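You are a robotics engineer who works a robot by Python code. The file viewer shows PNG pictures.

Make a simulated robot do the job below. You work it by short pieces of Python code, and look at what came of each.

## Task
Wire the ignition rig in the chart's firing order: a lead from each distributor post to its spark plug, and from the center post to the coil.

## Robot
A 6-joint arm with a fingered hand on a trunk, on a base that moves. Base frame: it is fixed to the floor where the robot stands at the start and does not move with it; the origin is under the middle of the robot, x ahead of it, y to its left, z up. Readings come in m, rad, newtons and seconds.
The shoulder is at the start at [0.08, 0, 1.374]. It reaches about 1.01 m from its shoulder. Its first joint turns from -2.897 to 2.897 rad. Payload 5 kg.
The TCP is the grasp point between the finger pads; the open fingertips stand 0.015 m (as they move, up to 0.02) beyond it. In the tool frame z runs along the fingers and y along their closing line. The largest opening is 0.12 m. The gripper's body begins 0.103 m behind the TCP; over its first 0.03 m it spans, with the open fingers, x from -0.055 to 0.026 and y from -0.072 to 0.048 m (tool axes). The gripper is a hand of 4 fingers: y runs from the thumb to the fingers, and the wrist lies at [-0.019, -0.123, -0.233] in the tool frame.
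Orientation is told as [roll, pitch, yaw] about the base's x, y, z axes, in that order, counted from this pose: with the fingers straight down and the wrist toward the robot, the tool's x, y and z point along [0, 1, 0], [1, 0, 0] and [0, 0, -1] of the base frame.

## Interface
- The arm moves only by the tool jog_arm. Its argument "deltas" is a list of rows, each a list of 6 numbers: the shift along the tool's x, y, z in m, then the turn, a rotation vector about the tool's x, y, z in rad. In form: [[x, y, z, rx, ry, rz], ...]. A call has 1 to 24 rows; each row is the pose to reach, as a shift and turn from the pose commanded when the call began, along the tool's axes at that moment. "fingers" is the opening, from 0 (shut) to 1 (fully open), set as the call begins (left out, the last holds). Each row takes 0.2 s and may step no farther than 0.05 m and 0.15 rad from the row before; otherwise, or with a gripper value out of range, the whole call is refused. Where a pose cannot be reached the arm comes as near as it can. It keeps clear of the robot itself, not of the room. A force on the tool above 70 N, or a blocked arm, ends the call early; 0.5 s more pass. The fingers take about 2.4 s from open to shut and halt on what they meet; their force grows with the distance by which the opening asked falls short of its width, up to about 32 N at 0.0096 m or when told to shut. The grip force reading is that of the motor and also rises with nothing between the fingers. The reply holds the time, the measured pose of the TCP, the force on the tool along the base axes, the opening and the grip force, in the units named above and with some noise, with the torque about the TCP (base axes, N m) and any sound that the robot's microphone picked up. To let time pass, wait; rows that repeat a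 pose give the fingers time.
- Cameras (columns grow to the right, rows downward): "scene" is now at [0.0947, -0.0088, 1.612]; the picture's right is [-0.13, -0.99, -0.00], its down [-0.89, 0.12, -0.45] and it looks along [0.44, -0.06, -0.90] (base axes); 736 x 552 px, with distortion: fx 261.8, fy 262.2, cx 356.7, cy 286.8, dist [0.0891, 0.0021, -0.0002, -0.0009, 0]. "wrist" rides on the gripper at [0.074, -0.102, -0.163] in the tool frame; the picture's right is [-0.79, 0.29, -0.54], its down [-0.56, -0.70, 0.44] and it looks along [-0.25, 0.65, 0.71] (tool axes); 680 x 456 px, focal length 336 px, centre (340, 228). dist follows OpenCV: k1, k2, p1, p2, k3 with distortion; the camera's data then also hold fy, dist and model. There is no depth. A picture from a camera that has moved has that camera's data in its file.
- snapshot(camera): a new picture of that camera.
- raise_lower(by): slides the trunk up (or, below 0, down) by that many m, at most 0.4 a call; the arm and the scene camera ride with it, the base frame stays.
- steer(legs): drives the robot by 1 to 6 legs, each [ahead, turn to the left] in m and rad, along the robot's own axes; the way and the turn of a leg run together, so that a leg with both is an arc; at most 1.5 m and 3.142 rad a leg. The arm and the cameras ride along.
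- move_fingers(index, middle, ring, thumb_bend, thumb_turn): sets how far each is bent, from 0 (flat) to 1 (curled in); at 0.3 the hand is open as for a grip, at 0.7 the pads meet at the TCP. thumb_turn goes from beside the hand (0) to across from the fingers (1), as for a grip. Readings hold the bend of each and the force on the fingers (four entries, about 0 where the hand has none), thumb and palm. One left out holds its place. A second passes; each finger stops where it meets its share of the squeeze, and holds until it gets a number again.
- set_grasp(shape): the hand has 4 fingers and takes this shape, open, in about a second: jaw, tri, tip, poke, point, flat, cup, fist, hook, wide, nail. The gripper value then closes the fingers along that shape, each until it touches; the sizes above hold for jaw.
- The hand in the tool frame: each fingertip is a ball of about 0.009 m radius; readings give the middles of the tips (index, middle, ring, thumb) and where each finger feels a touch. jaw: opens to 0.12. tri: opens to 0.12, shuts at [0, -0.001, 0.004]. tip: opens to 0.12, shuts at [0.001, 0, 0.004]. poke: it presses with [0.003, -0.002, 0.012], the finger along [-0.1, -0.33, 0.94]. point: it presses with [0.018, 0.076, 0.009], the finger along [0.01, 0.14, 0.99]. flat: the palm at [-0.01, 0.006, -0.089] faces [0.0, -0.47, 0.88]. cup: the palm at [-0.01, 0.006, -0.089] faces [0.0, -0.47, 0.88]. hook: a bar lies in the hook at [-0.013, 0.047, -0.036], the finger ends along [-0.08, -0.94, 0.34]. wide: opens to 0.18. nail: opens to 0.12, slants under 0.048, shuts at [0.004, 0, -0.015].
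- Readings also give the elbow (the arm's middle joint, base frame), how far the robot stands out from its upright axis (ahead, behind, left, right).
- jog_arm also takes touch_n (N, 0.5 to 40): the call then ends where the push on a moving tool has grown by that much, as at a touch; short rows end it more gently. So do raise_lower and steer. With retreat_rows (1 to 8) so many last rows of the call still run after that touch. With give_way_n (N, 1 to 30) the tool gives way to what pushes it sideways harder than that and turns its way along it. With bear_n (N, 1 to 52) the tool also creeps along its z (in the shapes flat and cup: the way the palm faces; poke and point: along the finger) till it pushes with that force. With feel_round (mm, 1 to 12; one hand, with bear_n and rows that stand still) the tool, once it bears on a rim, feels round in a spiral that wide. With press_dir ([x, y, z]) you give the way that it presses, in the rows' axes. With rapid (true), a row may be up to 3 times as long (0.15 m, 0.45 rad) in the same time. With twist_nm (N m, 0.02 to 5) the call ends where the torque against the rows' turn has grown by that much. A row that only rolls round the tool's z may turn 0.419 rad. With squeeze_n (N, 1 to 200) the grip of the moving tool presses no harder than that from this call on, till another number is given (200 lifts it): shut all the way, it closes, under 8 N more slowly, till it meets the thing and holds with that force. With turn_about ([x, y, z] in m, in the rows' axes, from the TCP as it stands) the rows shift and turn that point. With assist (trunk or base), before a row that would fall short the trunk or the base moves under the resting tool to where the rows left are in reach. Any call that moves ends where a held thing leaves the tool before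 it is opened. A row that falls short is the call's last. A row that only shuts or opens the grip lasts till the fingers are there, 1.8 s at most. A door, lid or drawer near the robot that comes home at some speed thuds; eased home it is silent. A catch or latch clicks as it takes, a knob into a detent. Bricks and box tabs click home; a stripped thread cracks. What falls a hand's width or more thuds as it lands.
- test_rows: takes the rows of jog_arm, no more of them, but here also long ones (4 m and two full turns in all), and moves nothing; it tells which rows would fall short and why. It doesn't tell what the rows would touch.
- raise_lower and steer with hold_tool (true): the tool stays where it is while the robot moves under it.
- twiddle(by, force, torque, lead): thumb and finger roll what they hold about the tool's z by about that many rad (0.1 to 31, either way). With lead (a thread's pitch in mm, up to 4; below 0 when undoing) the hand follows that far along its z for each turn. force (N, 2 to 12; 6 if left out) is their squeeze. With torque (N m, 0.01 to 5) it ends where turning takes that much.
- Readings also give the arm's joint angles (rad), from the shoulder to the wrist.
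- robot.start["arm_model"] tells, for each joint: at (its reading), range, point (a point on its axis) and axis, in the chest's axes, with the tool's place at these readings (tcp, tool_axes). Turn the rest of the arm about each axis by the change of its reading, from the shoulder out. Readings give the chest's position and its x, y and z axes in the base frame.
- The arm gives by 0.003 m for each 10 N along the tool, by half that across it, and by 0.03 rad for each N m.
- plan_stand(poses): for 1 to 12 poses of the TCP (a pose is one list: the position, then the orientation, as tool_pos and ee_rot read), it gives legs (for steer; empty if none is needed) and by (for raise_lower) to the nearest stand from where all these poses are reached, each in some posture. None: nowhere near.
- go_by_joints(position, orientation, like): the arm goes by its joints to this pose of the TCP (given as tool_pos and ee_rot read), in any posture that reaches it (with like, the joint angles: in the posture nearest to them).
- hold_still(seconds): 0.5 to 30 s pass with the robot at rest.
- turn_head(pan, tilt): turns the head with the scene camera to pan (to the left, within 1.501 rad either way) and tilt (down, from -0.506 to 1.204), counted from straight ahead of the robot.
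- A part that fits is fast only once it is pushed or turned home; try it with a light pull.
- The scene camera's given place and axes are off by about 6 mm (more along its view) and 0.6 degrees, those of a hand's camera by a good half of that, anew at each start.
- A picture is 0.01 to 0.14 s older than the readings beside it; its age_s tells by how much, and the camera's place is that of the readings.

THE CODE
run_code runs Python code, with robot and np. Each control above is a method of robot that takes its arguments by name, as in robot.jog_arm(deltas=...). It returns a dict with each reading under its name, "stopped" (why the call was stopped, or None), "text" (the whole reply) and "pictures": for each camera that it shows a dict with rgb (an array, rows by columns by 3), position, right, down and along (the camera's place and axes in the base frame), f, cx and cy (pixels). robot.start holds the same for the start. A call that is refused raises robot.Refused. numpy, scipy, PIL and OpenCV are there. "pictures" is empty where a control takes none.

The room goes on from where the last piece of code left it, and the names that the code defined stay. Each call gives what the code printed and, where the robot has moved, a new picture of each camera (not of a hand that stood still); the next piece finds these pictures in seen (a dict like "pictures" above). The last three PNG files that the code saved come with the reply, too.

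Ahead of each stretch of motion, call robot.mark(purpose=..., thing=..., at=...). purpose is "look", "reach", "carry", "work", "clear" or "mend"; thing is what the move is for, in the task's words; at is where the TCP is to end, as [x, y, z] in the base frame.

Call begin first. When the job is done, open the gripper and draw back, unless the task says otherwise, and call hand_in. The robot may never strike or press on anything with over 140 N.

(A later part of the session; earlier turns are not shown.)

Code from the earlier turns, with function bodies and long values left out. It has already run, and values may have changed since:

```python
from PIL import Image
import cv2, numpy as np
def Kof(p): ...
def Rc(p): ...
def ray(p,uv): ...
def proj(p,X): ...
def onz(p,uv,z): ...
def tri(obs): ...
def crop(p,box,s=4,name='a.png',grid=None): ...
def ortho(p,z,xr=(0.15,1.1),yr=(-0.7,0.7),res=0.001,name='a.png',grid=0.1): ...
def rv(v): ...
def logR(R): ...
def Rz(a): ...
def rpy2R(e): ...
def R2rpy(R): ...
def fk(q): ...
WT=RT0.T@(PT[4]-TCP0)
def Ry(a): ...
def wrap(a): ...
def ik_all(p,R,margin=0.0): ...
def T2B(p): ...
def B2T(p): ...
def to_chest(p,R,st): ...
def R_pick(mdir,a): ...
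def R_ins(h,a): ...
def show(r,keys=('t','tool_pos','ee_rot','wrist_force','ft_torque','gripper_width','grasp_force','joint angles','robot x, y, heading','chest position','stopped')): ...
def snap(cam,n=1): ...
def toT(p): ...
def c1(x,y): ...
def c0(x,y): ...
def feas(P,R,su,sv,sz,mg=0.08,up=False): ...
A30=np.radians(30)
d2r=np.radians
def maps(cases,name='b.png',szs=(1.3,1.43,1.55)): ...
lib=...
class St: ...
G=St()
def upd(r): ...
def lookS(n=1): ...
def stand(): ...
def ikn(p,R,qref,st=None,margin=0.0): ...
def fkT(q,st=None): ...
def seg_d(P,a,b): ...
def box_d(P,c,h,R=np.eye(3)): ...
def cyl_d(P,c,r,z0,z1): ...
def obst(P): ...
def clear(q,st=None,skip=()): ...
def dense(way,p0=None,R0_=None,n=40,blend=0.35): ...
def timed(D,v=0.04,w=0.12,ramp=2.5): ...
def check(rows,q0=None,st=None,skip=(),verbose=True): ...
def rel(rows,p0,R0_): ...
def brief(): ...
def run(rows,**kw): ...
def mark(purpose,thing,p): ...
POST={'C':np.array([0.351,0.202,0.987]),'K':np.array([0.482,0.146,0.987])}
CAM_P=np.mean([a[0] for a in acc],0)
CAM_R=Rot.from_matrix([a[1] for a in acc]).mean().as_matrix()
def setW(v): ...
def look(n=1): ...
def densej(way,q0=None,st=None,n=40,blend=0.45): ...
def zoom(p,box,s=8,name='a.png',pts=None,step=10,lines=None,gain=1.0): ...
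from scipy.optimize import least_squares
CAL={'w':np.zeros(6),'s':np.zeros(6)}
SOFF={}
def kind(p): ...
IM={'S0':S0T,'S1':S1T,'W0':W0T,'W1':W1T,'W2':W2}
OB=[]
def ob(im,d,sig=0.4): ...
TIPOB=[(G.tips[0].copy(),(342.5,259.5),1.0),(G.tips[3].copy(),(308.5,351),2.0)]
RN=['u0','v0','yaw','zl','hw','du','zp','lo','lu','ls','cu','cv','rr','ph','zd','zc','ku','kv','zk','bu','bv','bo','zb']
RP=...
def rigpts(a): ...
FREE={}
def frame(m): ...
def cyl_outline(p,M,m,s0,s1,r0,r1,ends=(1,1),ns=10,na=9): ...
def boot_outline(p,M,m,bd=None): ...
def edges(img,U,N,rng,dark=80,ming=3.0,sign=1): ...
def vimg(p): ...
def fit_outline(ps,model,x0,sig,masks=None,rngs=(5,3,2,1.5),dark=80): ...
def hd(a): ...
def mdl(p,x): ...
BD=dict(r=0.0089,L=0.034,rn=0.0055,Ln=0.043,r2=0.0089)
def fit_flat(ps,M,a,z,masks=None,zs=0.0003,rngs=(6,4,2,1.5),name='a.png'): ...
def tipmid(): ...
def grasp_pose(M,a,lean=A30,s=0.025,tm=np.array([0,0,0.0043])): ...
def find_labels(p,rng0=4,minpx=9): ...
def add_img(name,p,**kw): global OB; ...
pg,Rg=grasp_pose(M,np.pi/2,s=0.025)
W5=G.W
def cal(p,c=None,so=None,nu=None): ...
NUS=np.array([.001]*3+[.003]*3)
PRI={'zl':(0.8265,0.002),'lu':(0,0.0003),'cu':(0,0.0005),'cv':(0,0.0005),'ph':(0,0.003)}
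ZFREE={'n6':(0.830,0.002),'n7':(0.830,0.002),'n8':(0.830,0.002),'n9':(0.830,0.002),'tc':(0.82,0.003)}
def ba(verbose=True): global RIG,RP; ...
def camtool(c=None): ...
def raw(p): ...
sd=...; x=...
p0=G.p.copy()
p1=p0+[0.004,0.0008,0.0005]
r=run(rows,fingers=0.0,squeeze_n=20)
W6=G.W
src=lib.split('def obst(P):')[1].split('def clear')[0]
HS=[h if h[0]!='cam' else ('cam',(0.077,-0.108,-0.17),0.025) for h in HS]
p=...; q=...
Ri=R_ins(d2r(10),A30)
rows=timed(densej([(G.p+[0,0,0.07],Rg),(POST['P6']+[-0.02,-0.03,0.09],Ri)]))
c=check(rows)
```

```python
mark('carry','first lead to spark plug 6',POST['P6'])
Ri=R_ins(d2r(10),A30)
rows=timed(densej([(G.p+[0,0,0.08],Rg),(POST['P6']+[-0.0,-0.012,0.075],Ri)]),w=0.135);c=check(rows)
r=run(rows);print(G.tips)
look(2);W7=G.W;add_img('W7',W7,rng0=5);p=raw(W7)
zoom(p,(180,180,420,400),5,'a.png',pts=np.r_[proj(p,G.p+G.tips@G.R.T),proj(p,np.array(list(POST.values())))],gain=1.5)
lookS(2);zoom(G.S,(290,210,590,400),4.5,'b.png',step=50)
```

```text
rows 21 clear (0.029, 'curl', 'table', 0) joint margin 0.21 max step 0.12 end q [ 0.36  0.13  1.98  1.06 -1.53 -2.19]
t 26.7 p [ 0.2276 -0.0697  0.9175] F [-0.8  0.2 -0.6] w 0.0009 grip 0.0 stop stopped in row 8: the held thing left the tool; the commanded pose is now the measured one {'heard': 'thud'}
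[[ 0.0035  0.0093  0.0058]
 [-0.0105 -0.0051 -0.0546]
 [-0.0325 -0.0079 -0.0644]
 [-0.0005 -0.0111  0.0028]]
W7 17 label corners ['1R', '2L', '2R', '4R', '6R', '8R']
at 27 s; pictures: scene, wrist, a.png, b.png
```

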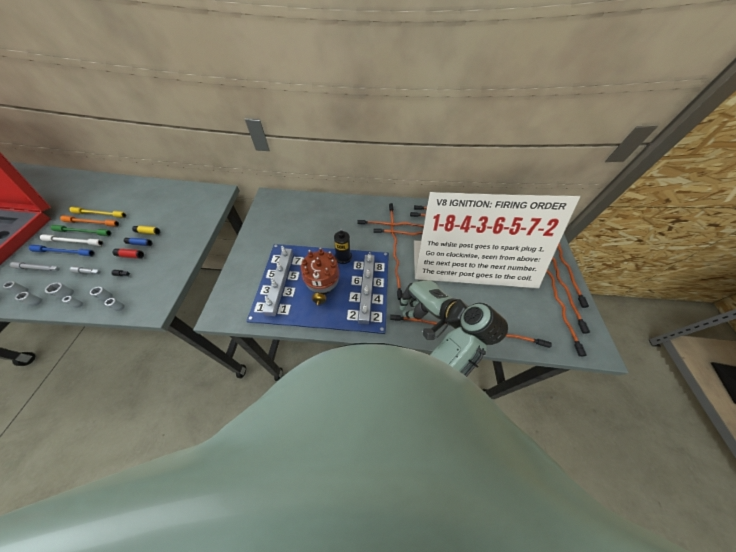

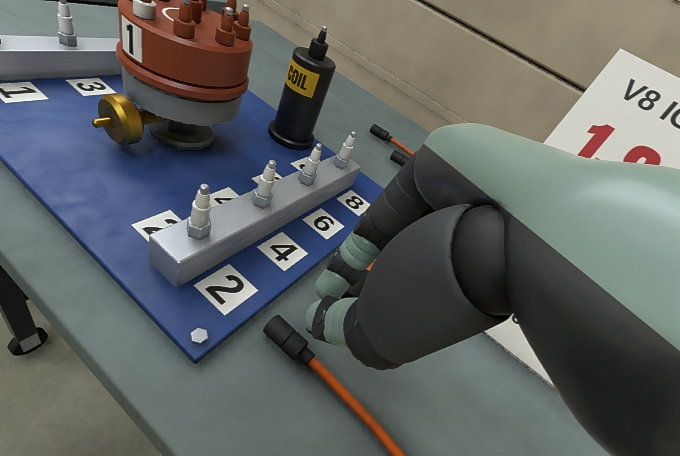

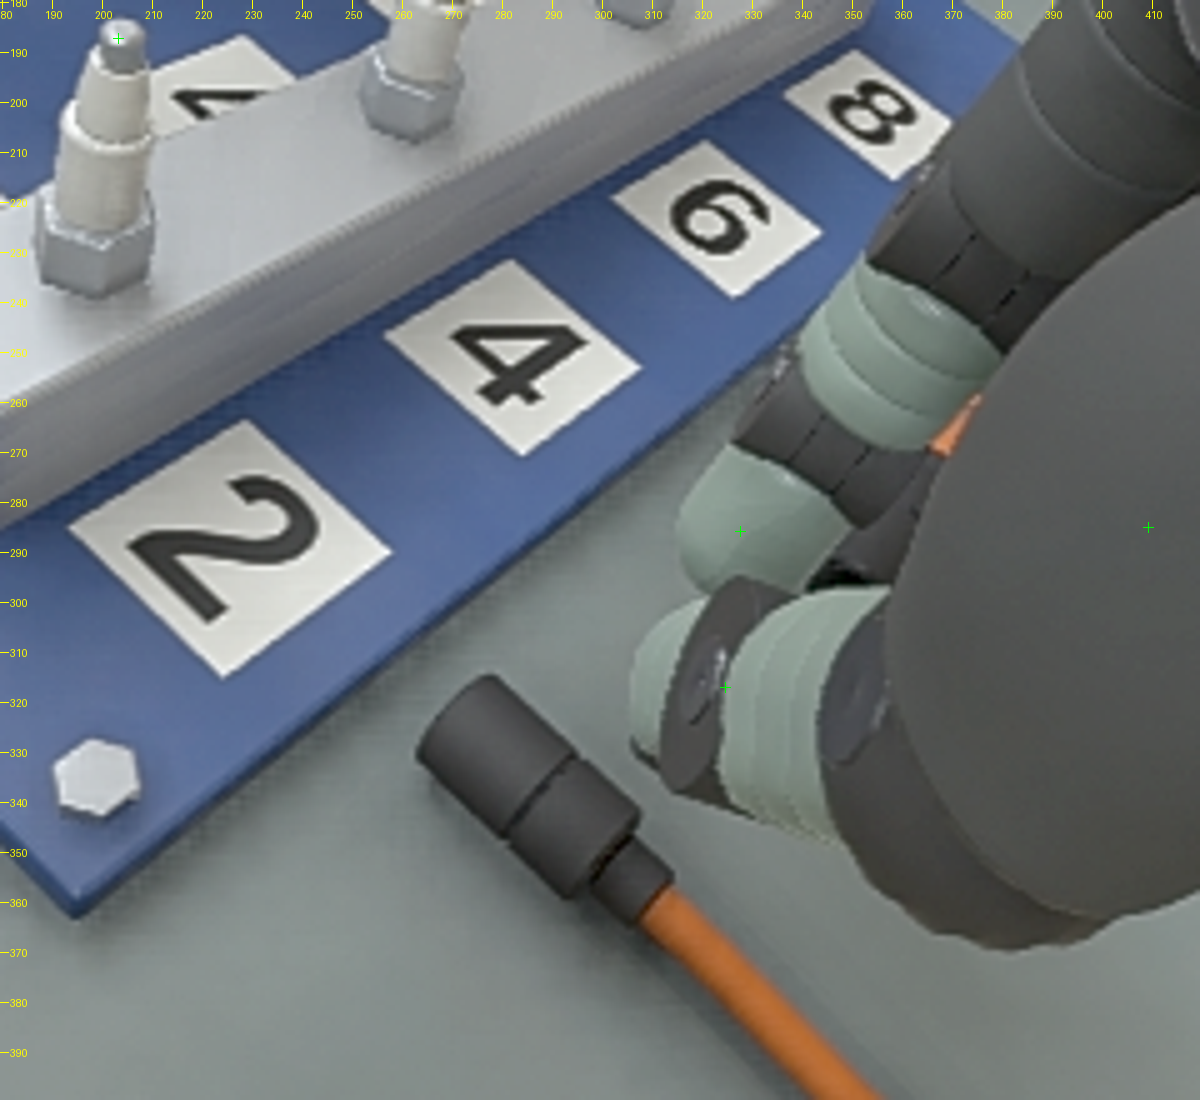

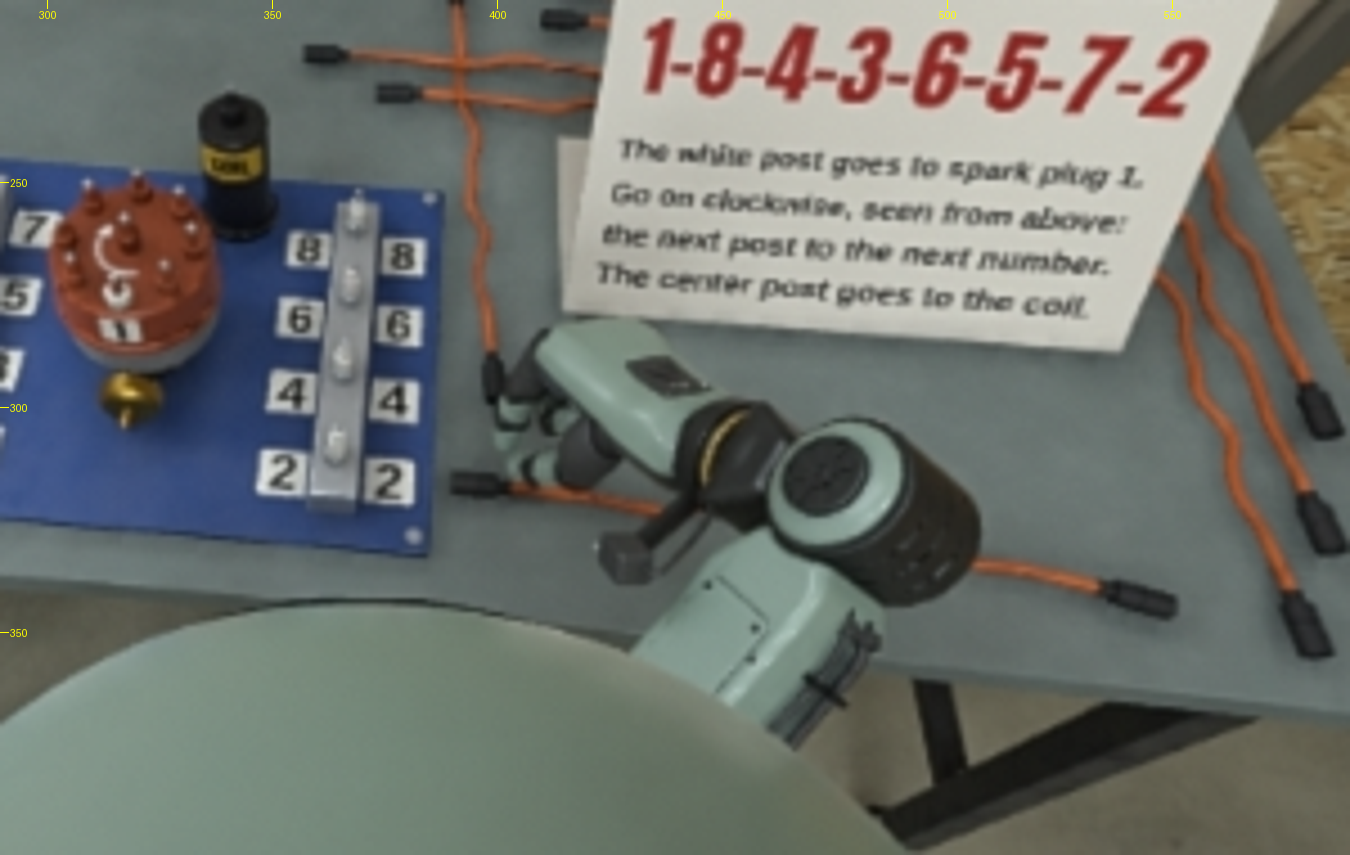

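```python
ob('W7',dict(P2=(203.6,186.5),bFR=(198.8,334.6)))
ba()
BD.update(r=0.0088,r2=0.0088,rn=0.0054,L=0.033,Ln=0.0425)
p=cal(W7);M=onz(p,(270,322),0.829);N_=onz(p,(310,360),0.829);a=np.arctan2(*(M-N_)[[1,0]])
M,a=fit_flat([p],M,a,0.829,zs=0.003)
M,a=fit_flat([p],M,a,0.829,zs=0.0002)
ortho(cal(G.S),0.824,xr=(0.1,0.6),yr=(-0.75,0.25),name='b.png')
zoom(W6,(290,230,400,380),8,'c.png',gain=1.6)
```

```text
w [ 0.0043  0.0015  0.0068 -0.0017  0.0029  0.0017] sd [0.0008 0.0007 0.0024 0.0016 0.0032 0.0034]
s [ 0.0017 -0.0007 -0.0114 -0.0099 -0.0065  0.0038] sd [0.0029 0.0032 0.0058 0.0033 0.0033 0.0041]
{'u0': (0.3436, 0.0025), 'v0': (0.2091, 0.0025), 'yaw': (-0.0, 0.0045), 'zl': (0.8283, 0.002), 'hw': (0.158, 0.0012), 'du': (0.07, 0.0005), 'zp': (0.9071, 0.0018), 'lo': (0.0401, 0.0003), 'lu': (0.0003, 0.0002), 'ls': (0.0182, 0.0001), 'cu': (0.0003, 0.0004), 'cv': (-0.0002, 0.0004), 'rr': (0.0459, 0.0004), 'ph': (-0.0012, 0.0024), 'zd': (0.9835, 0.0018), 'zc': (0.9899, 0.0018), 'ku': (0.1386, 0.0019), 'kv': (-0.0545, 0.0012), 'zk': (0.9794, 0.002), 'bu': (0.158, 0.0013), 'bv': (0.2182, 0.0017), 'bo': (0.0099, 0.0008), 'zb': (0.8323, 0.0022)}
{0: array([ 0.0005,  0.0004, -0.0007]), 1: array([0., 0., 0.])}
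S0 10 rms 0.30  []
S1 48 rms 0.24  []
W0 5 rms 0.18 [-0.1  0.  -0.1  0.2  0.5 -0.3] []
W1 5 rms 0.26 [ 0.1 -0.   0.1 -0.3 -0.6  0.4] []
W2 32 rms 0.16 [ 0.3  0.4  0.2  0.1 -1.  -0. ] []
W3 18 rms 0.10 [-0.1 -0.7 -0.4 -0.1  0.9 -0.7] []
W4 17 rms 0.07 [ 0.2 -0.5 -0.1 -0.8 -0.1  0.4] []
W5 17 rms 0.06 [ 0.1  0.9 -0.   1.   0.6 -0.3] []
W7 19 rms 0.11 [-0.5  0.  -0.2 -0.2  0.4  0.3] []
tips [array([ 0.3274, -0.048 ]), array([0.006 , 0.0444])]
boot [ 0.2408 -0.0366  1.5638  0.8318] deg 89.6 sd [0.0006 0.0002 0.0051 0.001 ] (46, 0.17)
boot [ 0.2423 -0.036   1.5641  0.8291] deg 89.6 sd [0.0002 0.0001 0.0051 0.0002] (46, 0.26)
at 27 s; pictures: a.png, b.png, c.png
```

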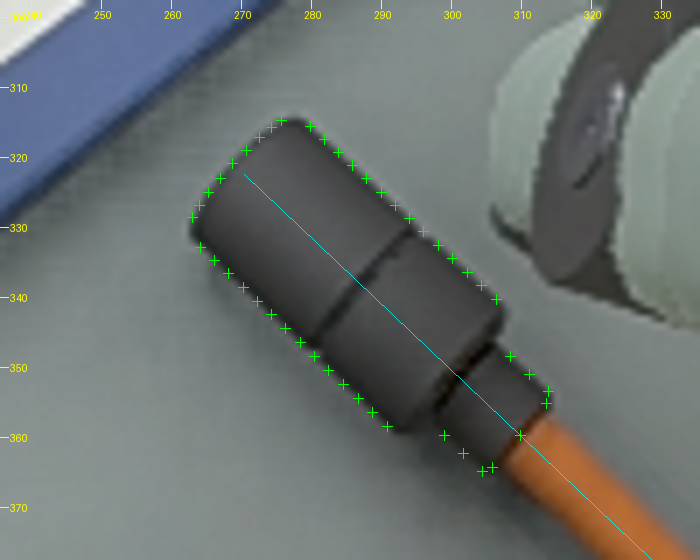

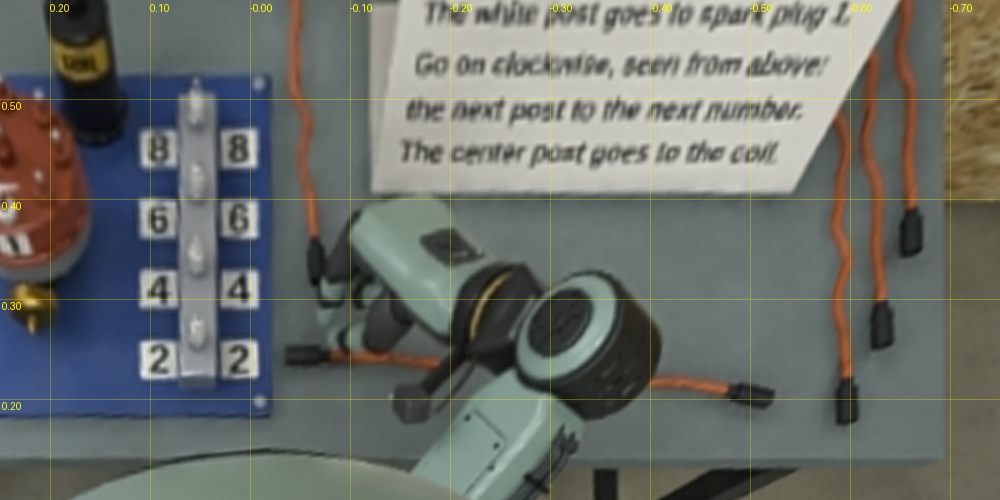

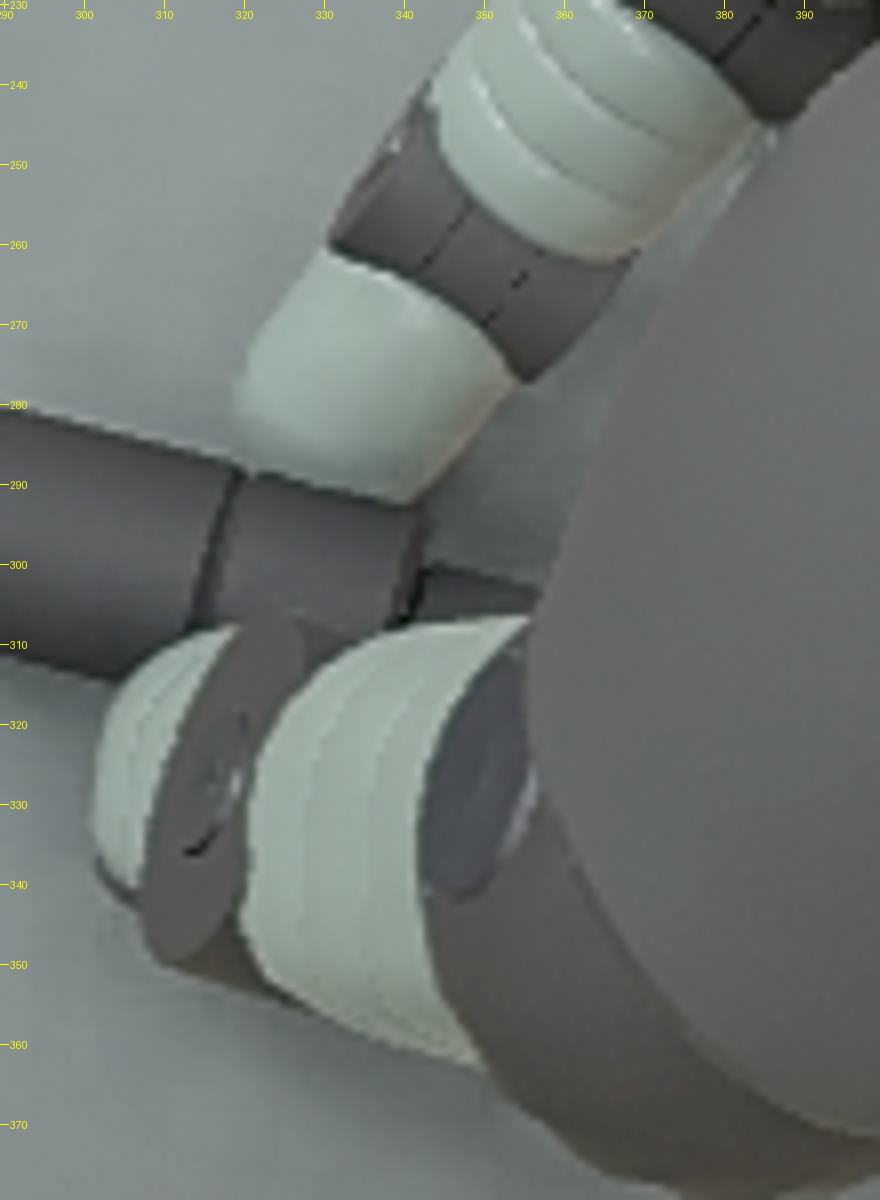

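```python
def grasp_pose(M,a,lean=A30,s=0.024,roll=d2r(4),tm=np.array([0.0005,-0.0005,0.0043])):
    R=rv(hd(a)*roll)@R_pick(a,lean);c=M-hd(a)*s;return c-R@tm,R
pg,Rg=grasp_pose(M,a);print(pg)
mark('mend','first lead, slipped boot',pg)
rows=timed(densej([(pg+[0,0,0.04],Rg),(pg+[0,0,0.016],Rg)]),v=0.025,w=0.08);check(rows)
r=run(rows,fingers=0.3);look(1);W8=G.W;add_img('W8',W8)
p=raw(W8);M,a=fit_flat([p],M,a,0.829,masks=[lambda U:(U[:,0]<345)&(U[:,1]<322)],zs=0.0002);print(G.p+G.tips@G.R.T)
```

```text
[ 0.2429 -0.0626  0.8325]
rows 10 clear (0.032, 'curl', 'table', 9) joint margin 0.26 max step 0.06 end q [ 0.64  0.01  1.92  0.71 -1.63 -0.28]
t 29.1 p [ 0.2428 -0.062   0.8494] F [-0.3  0.3  0.2] w 0.0323 grip 0.1 stop None {}
W8 16 label corners ['2R', '4R', '6R', '8R']
boot [ 0.243  -0.0357  1.5755  0.829 ] deg 90.3 sd [0.0002 0.0001 0.0074 0.0002] (30, 0.24)
[[ 0.2694 -0.0585  0.8414]
 [ 0.2412 -0.0986  0.8899]
 [ 0.2381 -0.1225  0.8875]
 [ 0.2155 -0.0617  0.846 ]]
at 29 s; pictures: scene, wrist, a.png
```

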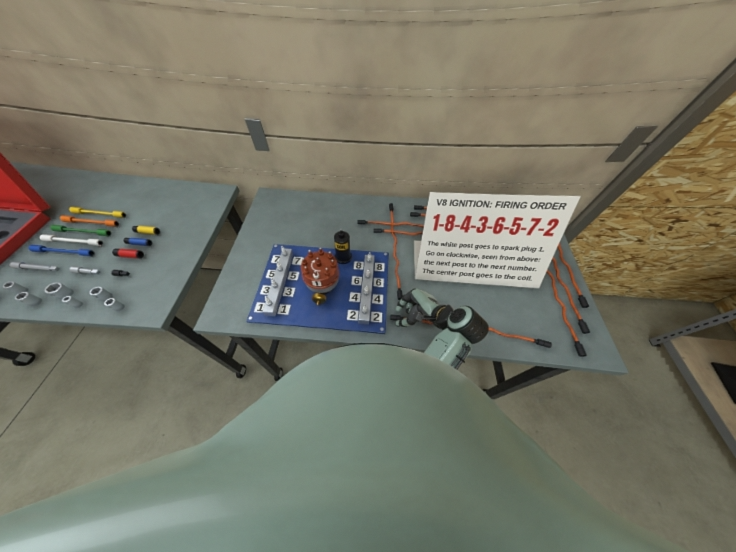

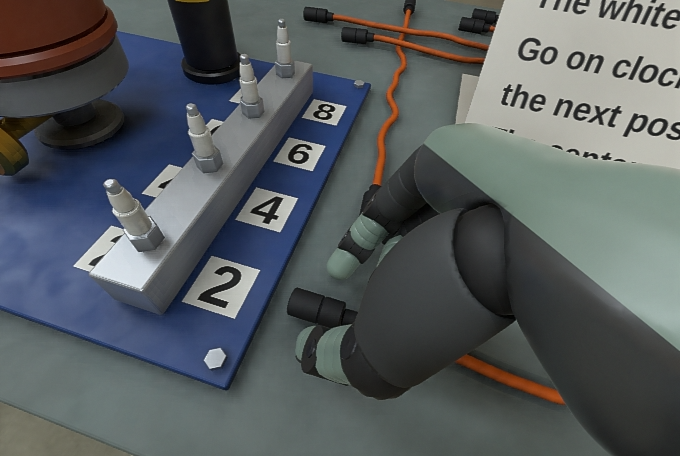

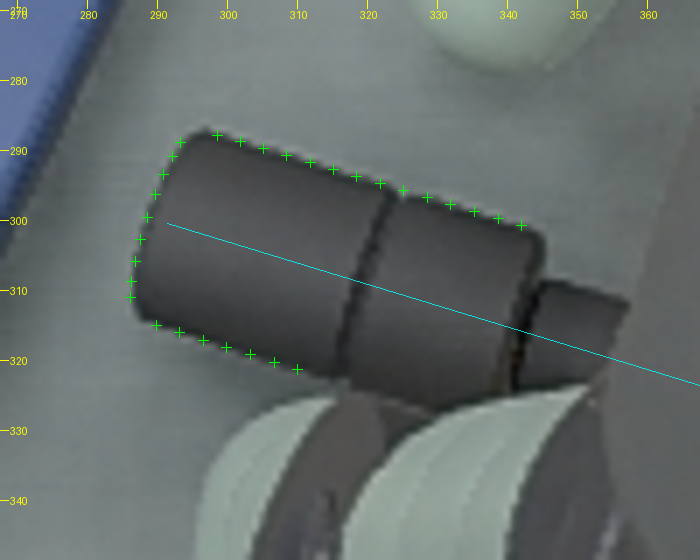

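```python
p0=G.p.copy();R_=G.R.copy();pg,_=grasp_pose(M,a,s=0.023);dxy=np.r_[(pg-p0)[:2],0];print(dxy)
rows=[(p0+dxy*min(1,k/0.008)-[0,0,k],R_) for k in (0.003,0.007,0.0095,0.011,0.0122,0.0134,0.0146,0.0158,0.017,0.0182)]
r=run(rows,touch_n=3.5);print(r['finger forces'],G.tips);print(G.p+G.tips@G.R.T)
for t in r.get('touch',[]):
    if t: print('contact',G.p+G.R@t)
```

```text
[0.0003 0.001  0.    ]
t 31.1 p [ 0.2421 -0.0607  0.8369] F [ 0.2 -0.6  1.4] w 0.0363 grip 0.1 stop stopped in row 7: the force on the tool changed by as much as was asked; the commanded pose now lies on the row's line, as far along as the tool got {'touch': [[-0.0071, 0.0278, 0.0142], None, None, None]}
[1.0, 0.0, 0.1, 0.0, 0.0, 0.1] [[-0.0003  0.0269  0.005 ]
 [-0.0105 -0.0051 -0.0546]
 [-0.0325 -0.0079 -0.0644]
 [-0.0006 -0.0281  0.0036]]
[[ 0.2686 -0.0585  0.8306]
 [ 0.2398 -0.0971  0.8792]
 [ 0.2367 -0.121   0.8768]
 [ 0.2138 -0.0593  0.8354]]
contact [ 0.2688 -0.0598  0.8192]
at 31 s; pictures: scene, wrist
```

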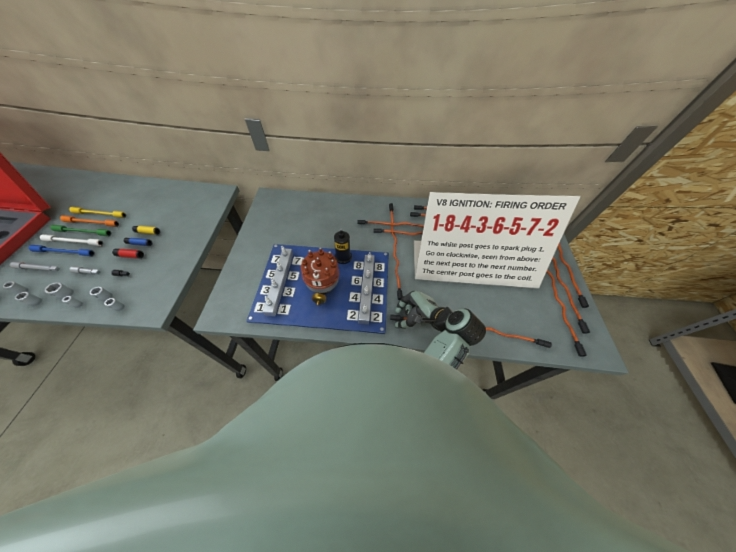

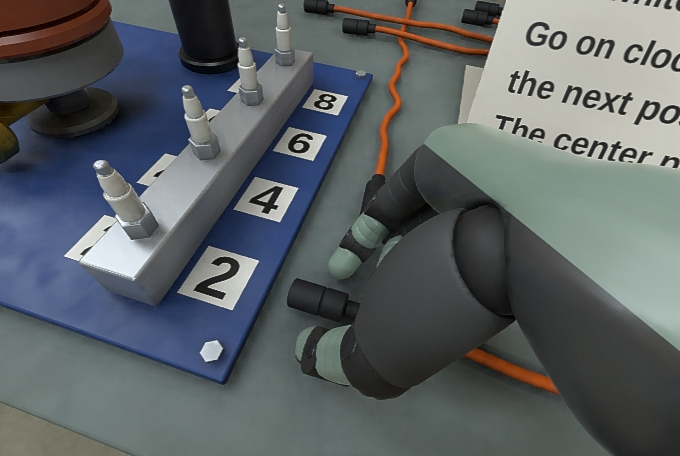

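```python
p0=G.p.copy();R_=G.R.copy();ti=p0+R_@G.tips[0];Q=rv(hd(a)*d2r(-3.4))
p1=ti+Q@(p0-ti)+[0.0008,0,-0.0004];R1=Q@R_;print(p1-p0)
rows=[((p0+p1)/2,rv(hd(a)*d2r(-1.7))@R_)]+[(p1,R1)]*5
r=run(rows,fingers=0.0,squeeze_n=200);print(r['finger forces'],r.get('mean force'),G.tips);print(G.p+G.tips@G.R.T)
look(1);W9=G.W;p=raw(W9)
zoom(p,(270,230,400,380),6,'a.png',pts=np.r_[proj(p,G.p+G.tips@G.R.T)],gain=1.5)
```

```text
[ 0.0005 -0.     -0.002 ]
t 32.7 p [ 0.2415 -0.0599  0.8353] F [-0.2  2.5  4.5] w 0.0111 grip 21.1 stop None {'touch': [[0.0027, 0.0069, 0.0043], None, None, [-0.0006, -0.0087, 0.0055]]}
[28.3, 0.0, 0.0, 0.0, 26.3, 0.0] [-0.16, 0.04, 1.52] [[ 0.0042  0.0119  0.0041]
 [-0.0107 -0.0048 -0.0588]
 [-0.0331 -0.008  -0.0695]
 [-0.001  -0.0151  0.0027]]
[[ 0.2534 -0.0542  0.8338]
 [ 0.2371 -0.0988  0.8807]
 [ 0.2339 -0.1235  0.8787]
 [ 0.2264 -0.0594  0.8326]]
at 33 s; pictures: scene, wrist, a.png
```

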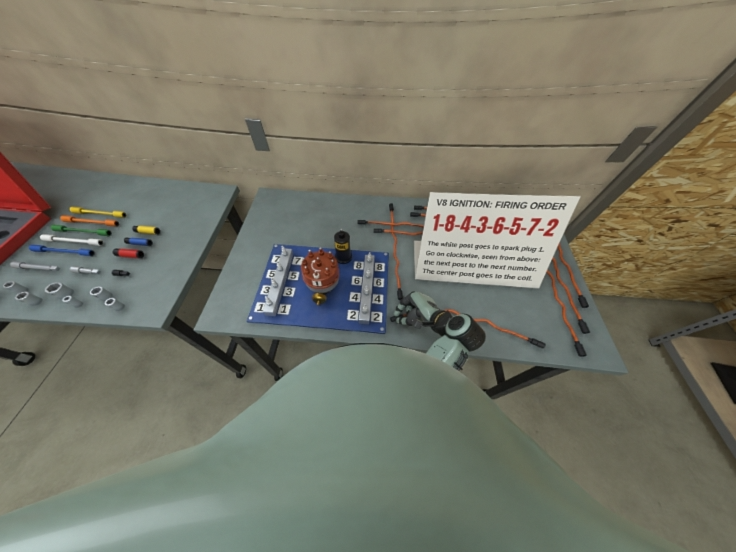

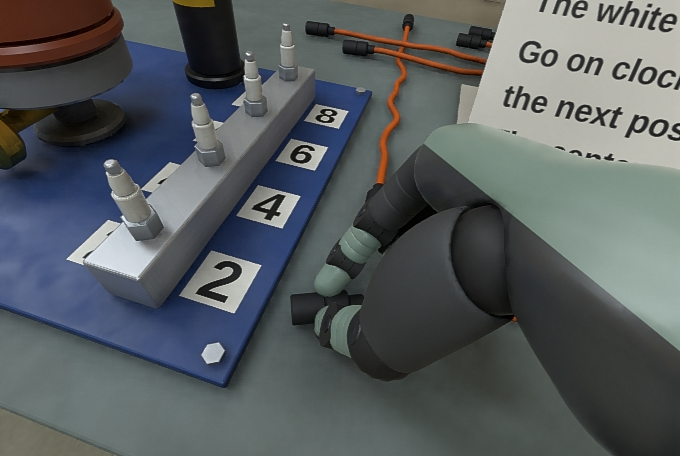

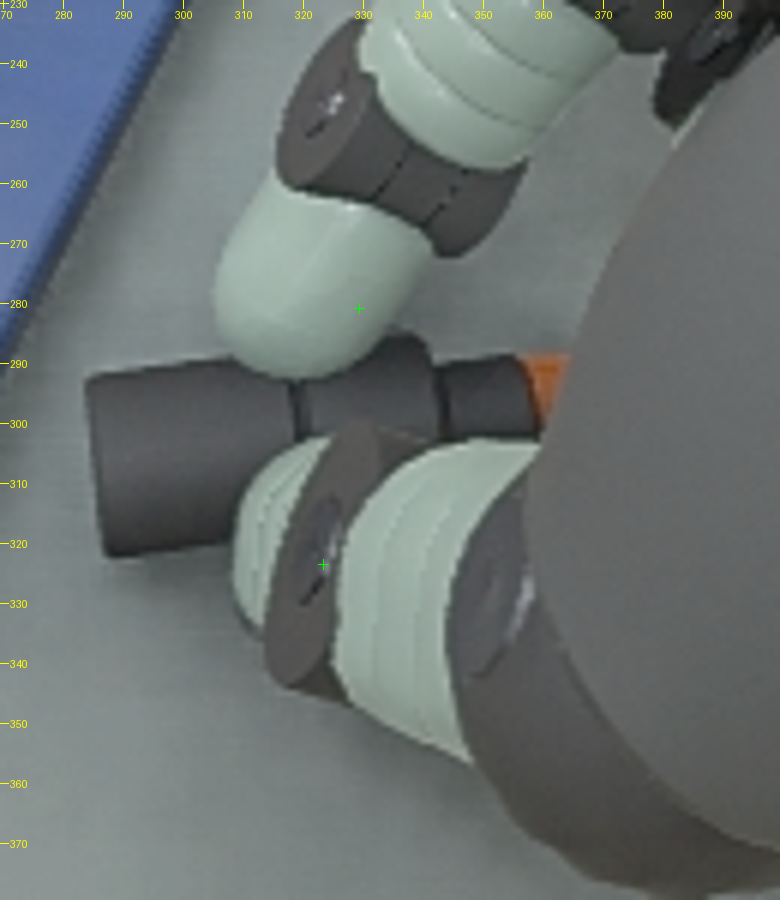

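```python
Sb=G.S
r=upd(robot.hold_still(seconds=0.5));print(r['text'])
look(1);p=raw(G.W)
zoom(p,(270,230,400,380),6,'a.png',pts=np.r_[proj(p,G.p+G.tips@G.R.T)],gain=1.5)
lookS(2);zoom(G.S,(370,260,590,400),6,'b.png',step=50)
```

```text
t: 33.7
tool_pos: [0.2491, -0.0037, 0.8404]
ee_rot: [0.53, 0.004, 0.221]
wrist_force: [0.0, 4.3, 10.6]
mean force: [0.24, 4.16, 10.11]
ft_torque: [0.05, -0.04, 0.07]
gripper_width: 0.0094
grasp_force: 32.4
shape: tip
bend: [0.7, 1.0, 1.0, 0.66, 1.0]
finger forces: [35.6, 0.0, 0.1, 0.0, 30.3, 0.0]
fingertips: [[0.0031, 0.0085, 0.0027], [-0.0106, -0.0047, -0.0694], [-0.0332, -0.0056, -0.077], [-0.0049, -0.0123, 0.0022]]
touch: [[0.0012, 0.0052, 0.0051], -, -, [-0.0044, -0.0068, 0.0048]]
joint angles: [0.654, -0.026, 0.0, 1.902, 0.756, -1.56, -0.358]
elbow: [-0.1426, -0.0234, 0.9654]
trunk travel left (down, up): [-0.653, 0.187]
robot x, y, heading: [-0.2466, -0.0305, 0.222]
stands out: [0.543, 0.296, 0.338, 0.338]
chest position: [-0.2482, -0.0253, 1.3735]
chest axes: [[0.9761, 0.2174, 0.0006], [-0.2174, 0.9761, -0.0007], [-0.0007, 0.0006, 1.0]]
head pan, tilt: [0.098, 1.0]
at 34 s; pictures: scene, wrist, a.png, b.png
```

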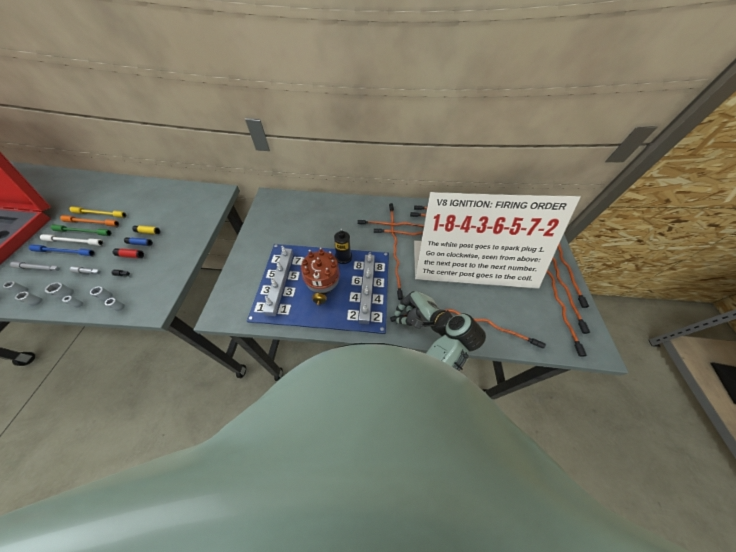

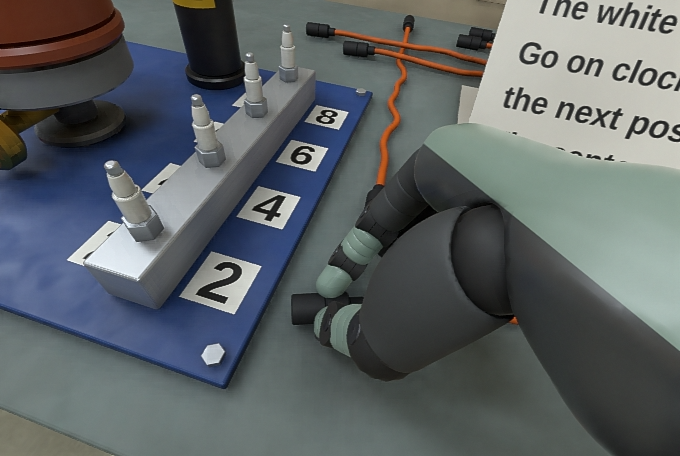

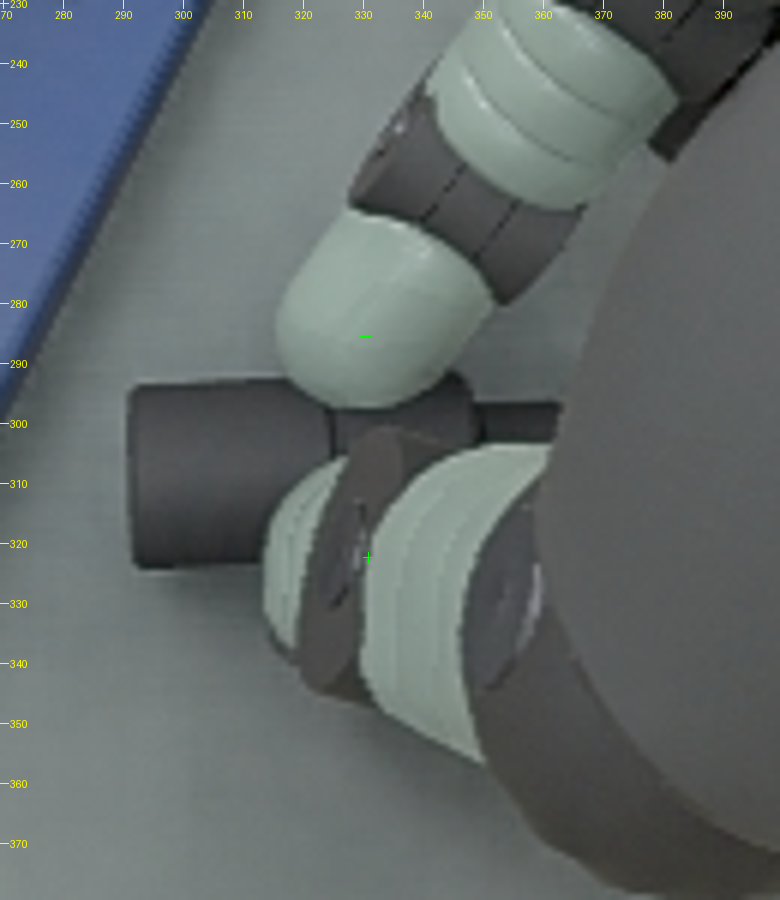

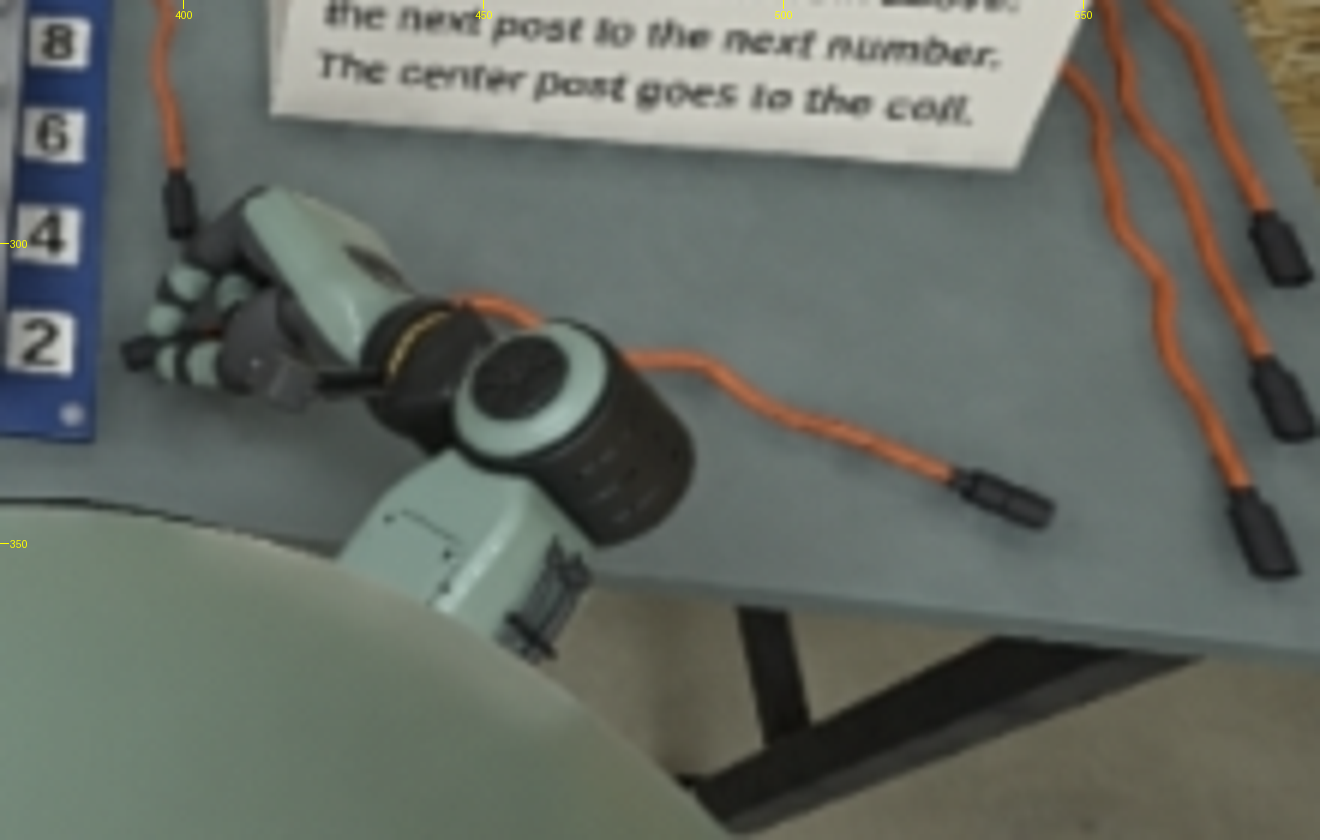

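```python
mark('mend','first lead, new pinch',G.p+[0,0,0.03])
p0=G.p.copy();R_=R_pick(np.pi/2,A30)
rows=[(p0+[0,0,k],G.R) for k in (0,0.002,0.008,0.02,0.03)]
r=run(rows,fingers=0.4)
r=upd(robot.set_grasp(shape='nail'));print(r['bend'],G.tips)
r=run([(G.p,G.R)],fingers=0.25);print(r['bend'],G.tips)
look(1);W10=G.W;add_img('W10',W10);p=raw(G.W)
zoom(p,(270,180,440,380),5,'a.png',pts=np.r_[proj(p,G.p+G.tips@G.R.T)],gain=1.5)
lookS(2);zoom(G.S,(370,260,520,370),8,'b.png',step=50)
```

```text
t 37.5 p [ 0.2414 -0.0601  0.8644] F [ 0.4 -0.4  0.1] w 0.0498 grip 0.0 stop None {}
[0.31, 0.93, 0.95, 0.3, 0.97] [[ 0.0003  0.0658  0.0034]
 [-0.0112 -0.0046 -0.0559]
 [-0.0329 -0.0081 -0.0653]
 [ 0.0009 -0.0695  0.0031]]
t 40.9 p [ 0.2414 -0.0602  0.8642] F [-0.8 -0.3  0.6] w 0.0296 grip 0.0 stop None {}
[0.71, 0.93, 0.95, 0.48, 1.0] [[ 0.0036  0.0241 -0.0152]
 [-0.012  -0.0045 -0.0551]
 [-0.0329 -0.0081 -0.0653]
 [ 0.0021 -0.0244 -0.0173]]
W10 16 label corners ['2R', '4R', '6R', '8R']
at 41 s; pictures: scene, wrist, a.png, b.png
```

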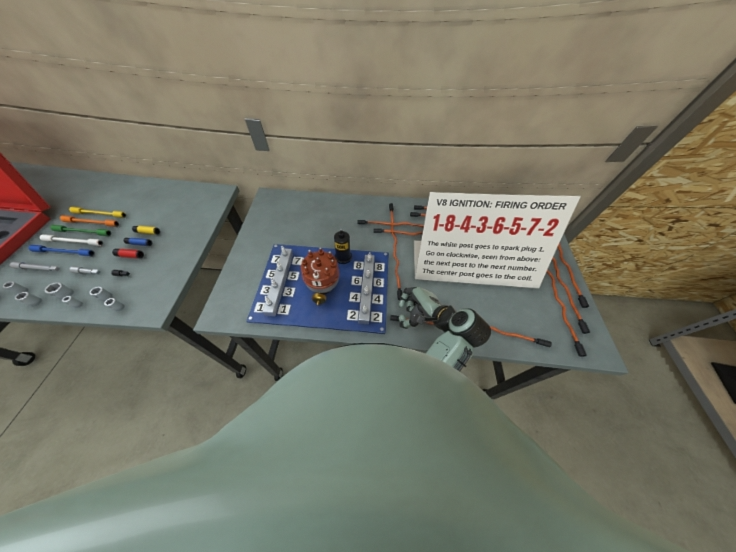

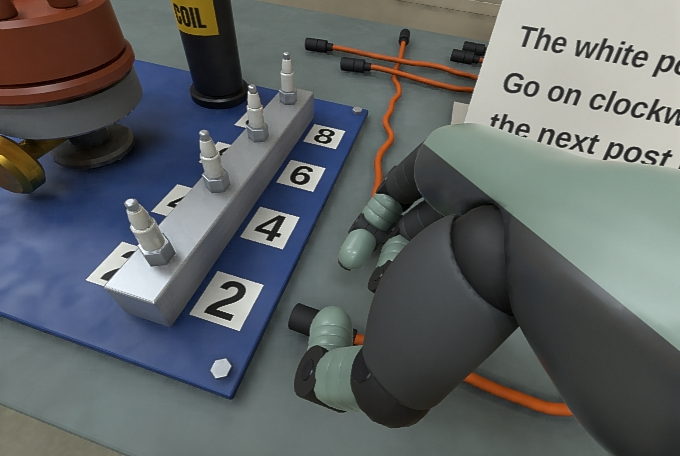

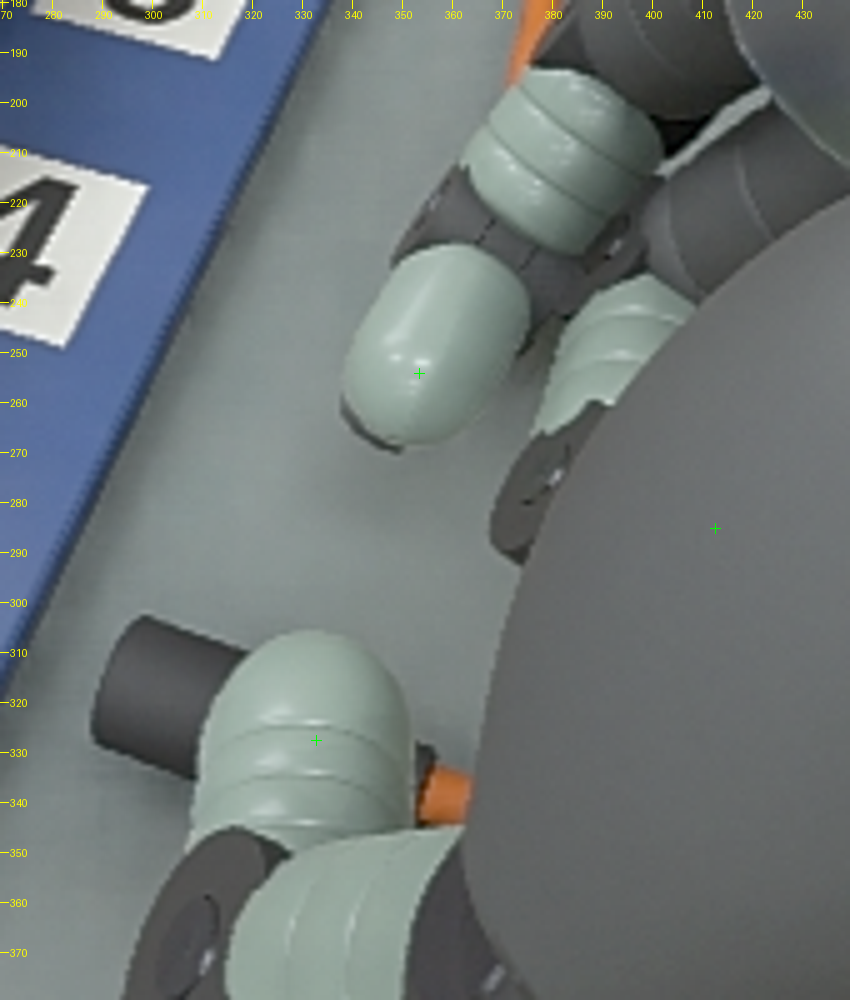

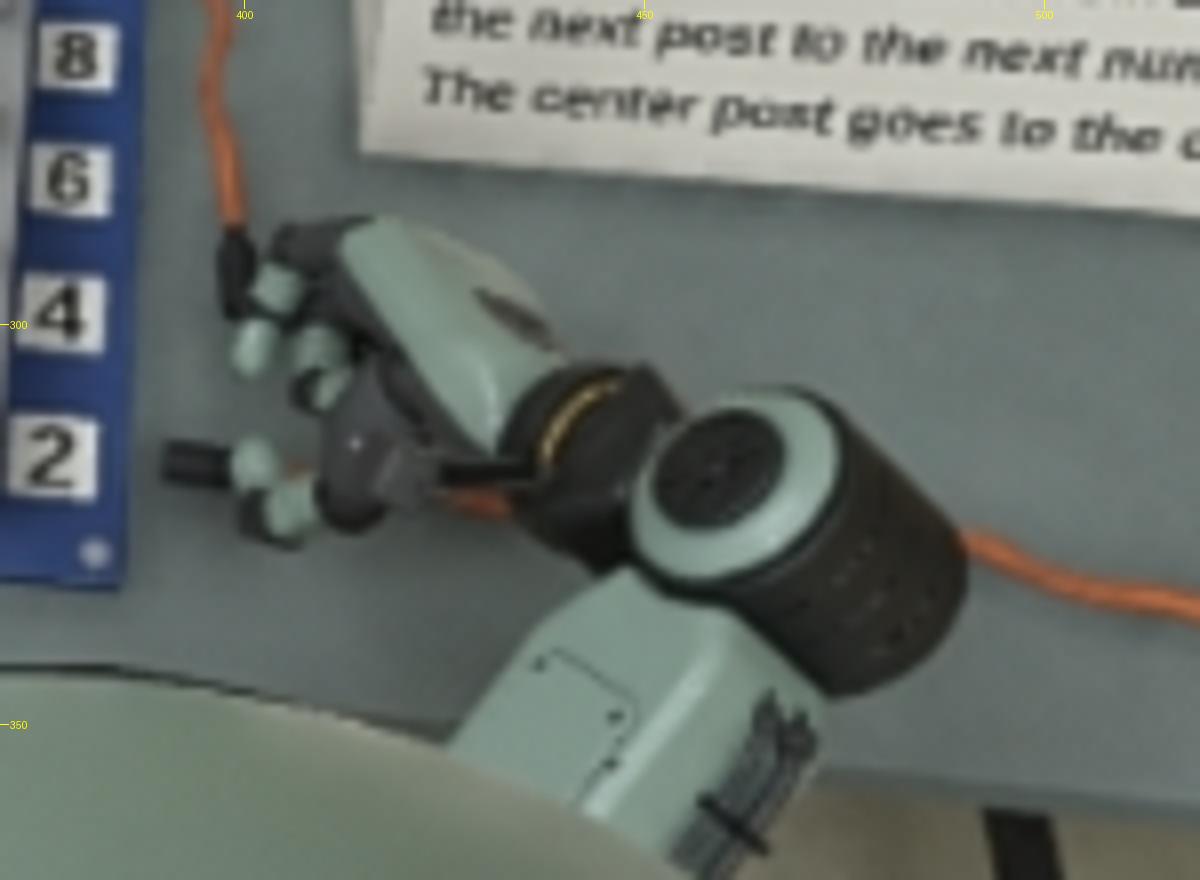

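```python
A=ortho(cal(Sb),0.824,xr=(0.12,0.4),yr=(-0.62,0.0),res=0.0005,name=None);B=ortho(cal(G.S),0.824,xr=(0.12,0.4),yr=(-0.62,0.0),res=0.0005,name=None)
sh=Image.new('RGB',(A.width,A.height*2));sh.paste(A,(0,0));sh.paste(B,(0,A.height));sh.save('a.png')
ct=camtool()
def onx(uv,x): o,v=ray(ct,uv);return o+v*(x-o[0])/v[0]
print('tip shape open45: index DIP',onx((352,243),0.003),'PIP',onx((385,207),0.007),'thumb DIP axis end',onx((306,357),0.012),'thumb PIP end',onx((347,349),0.014))
print('tip shape shut: index DIP',onx((343,262),0.004),'thumb DIP end',onx((317,328),0.012))
print('nail: index DIP end',onx((356,221),0.014),'nail edge',onx((343,266),0.004),'middle DIP end',onx((380,276),-0.002),'middle PIP end',onx((392,230),-0.002),'thumb DIP end',onx((308,368),0.013))
ortho(cal(W10),0.824,xr=(0.15,0.85),yr=(-0.4,0.25),res=0.0006,name='b.png')
```

```text
tip shape open45: index DIP [ 0.003   0.0389 -0.006 ] PIP [ 0.007   0.0435 -0.0425] thumb DIP axis end [ 0.012  -0.0454 -0.0219] thumb PIP end [ 0.014  -0.05   -0.0592]
tip shape shut: index DIP [ 0.004   0.0226 -0.0052] thumb DIP end [ 0.012  -0.0312 -0.0222]
nail: index DIP end [ 0.014   0.0371 -0.026 ] nail edge [ 0.004   0.0185 -0.0073] middle DIP end [-0.002   0.0002 -0.0415] middle PIP end [-0.002   0.0327 -0.0414] thumb DIP end [ 0.013  -0.0521 -0.0304]
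at 41 s; pictures: a.png, b.png
```

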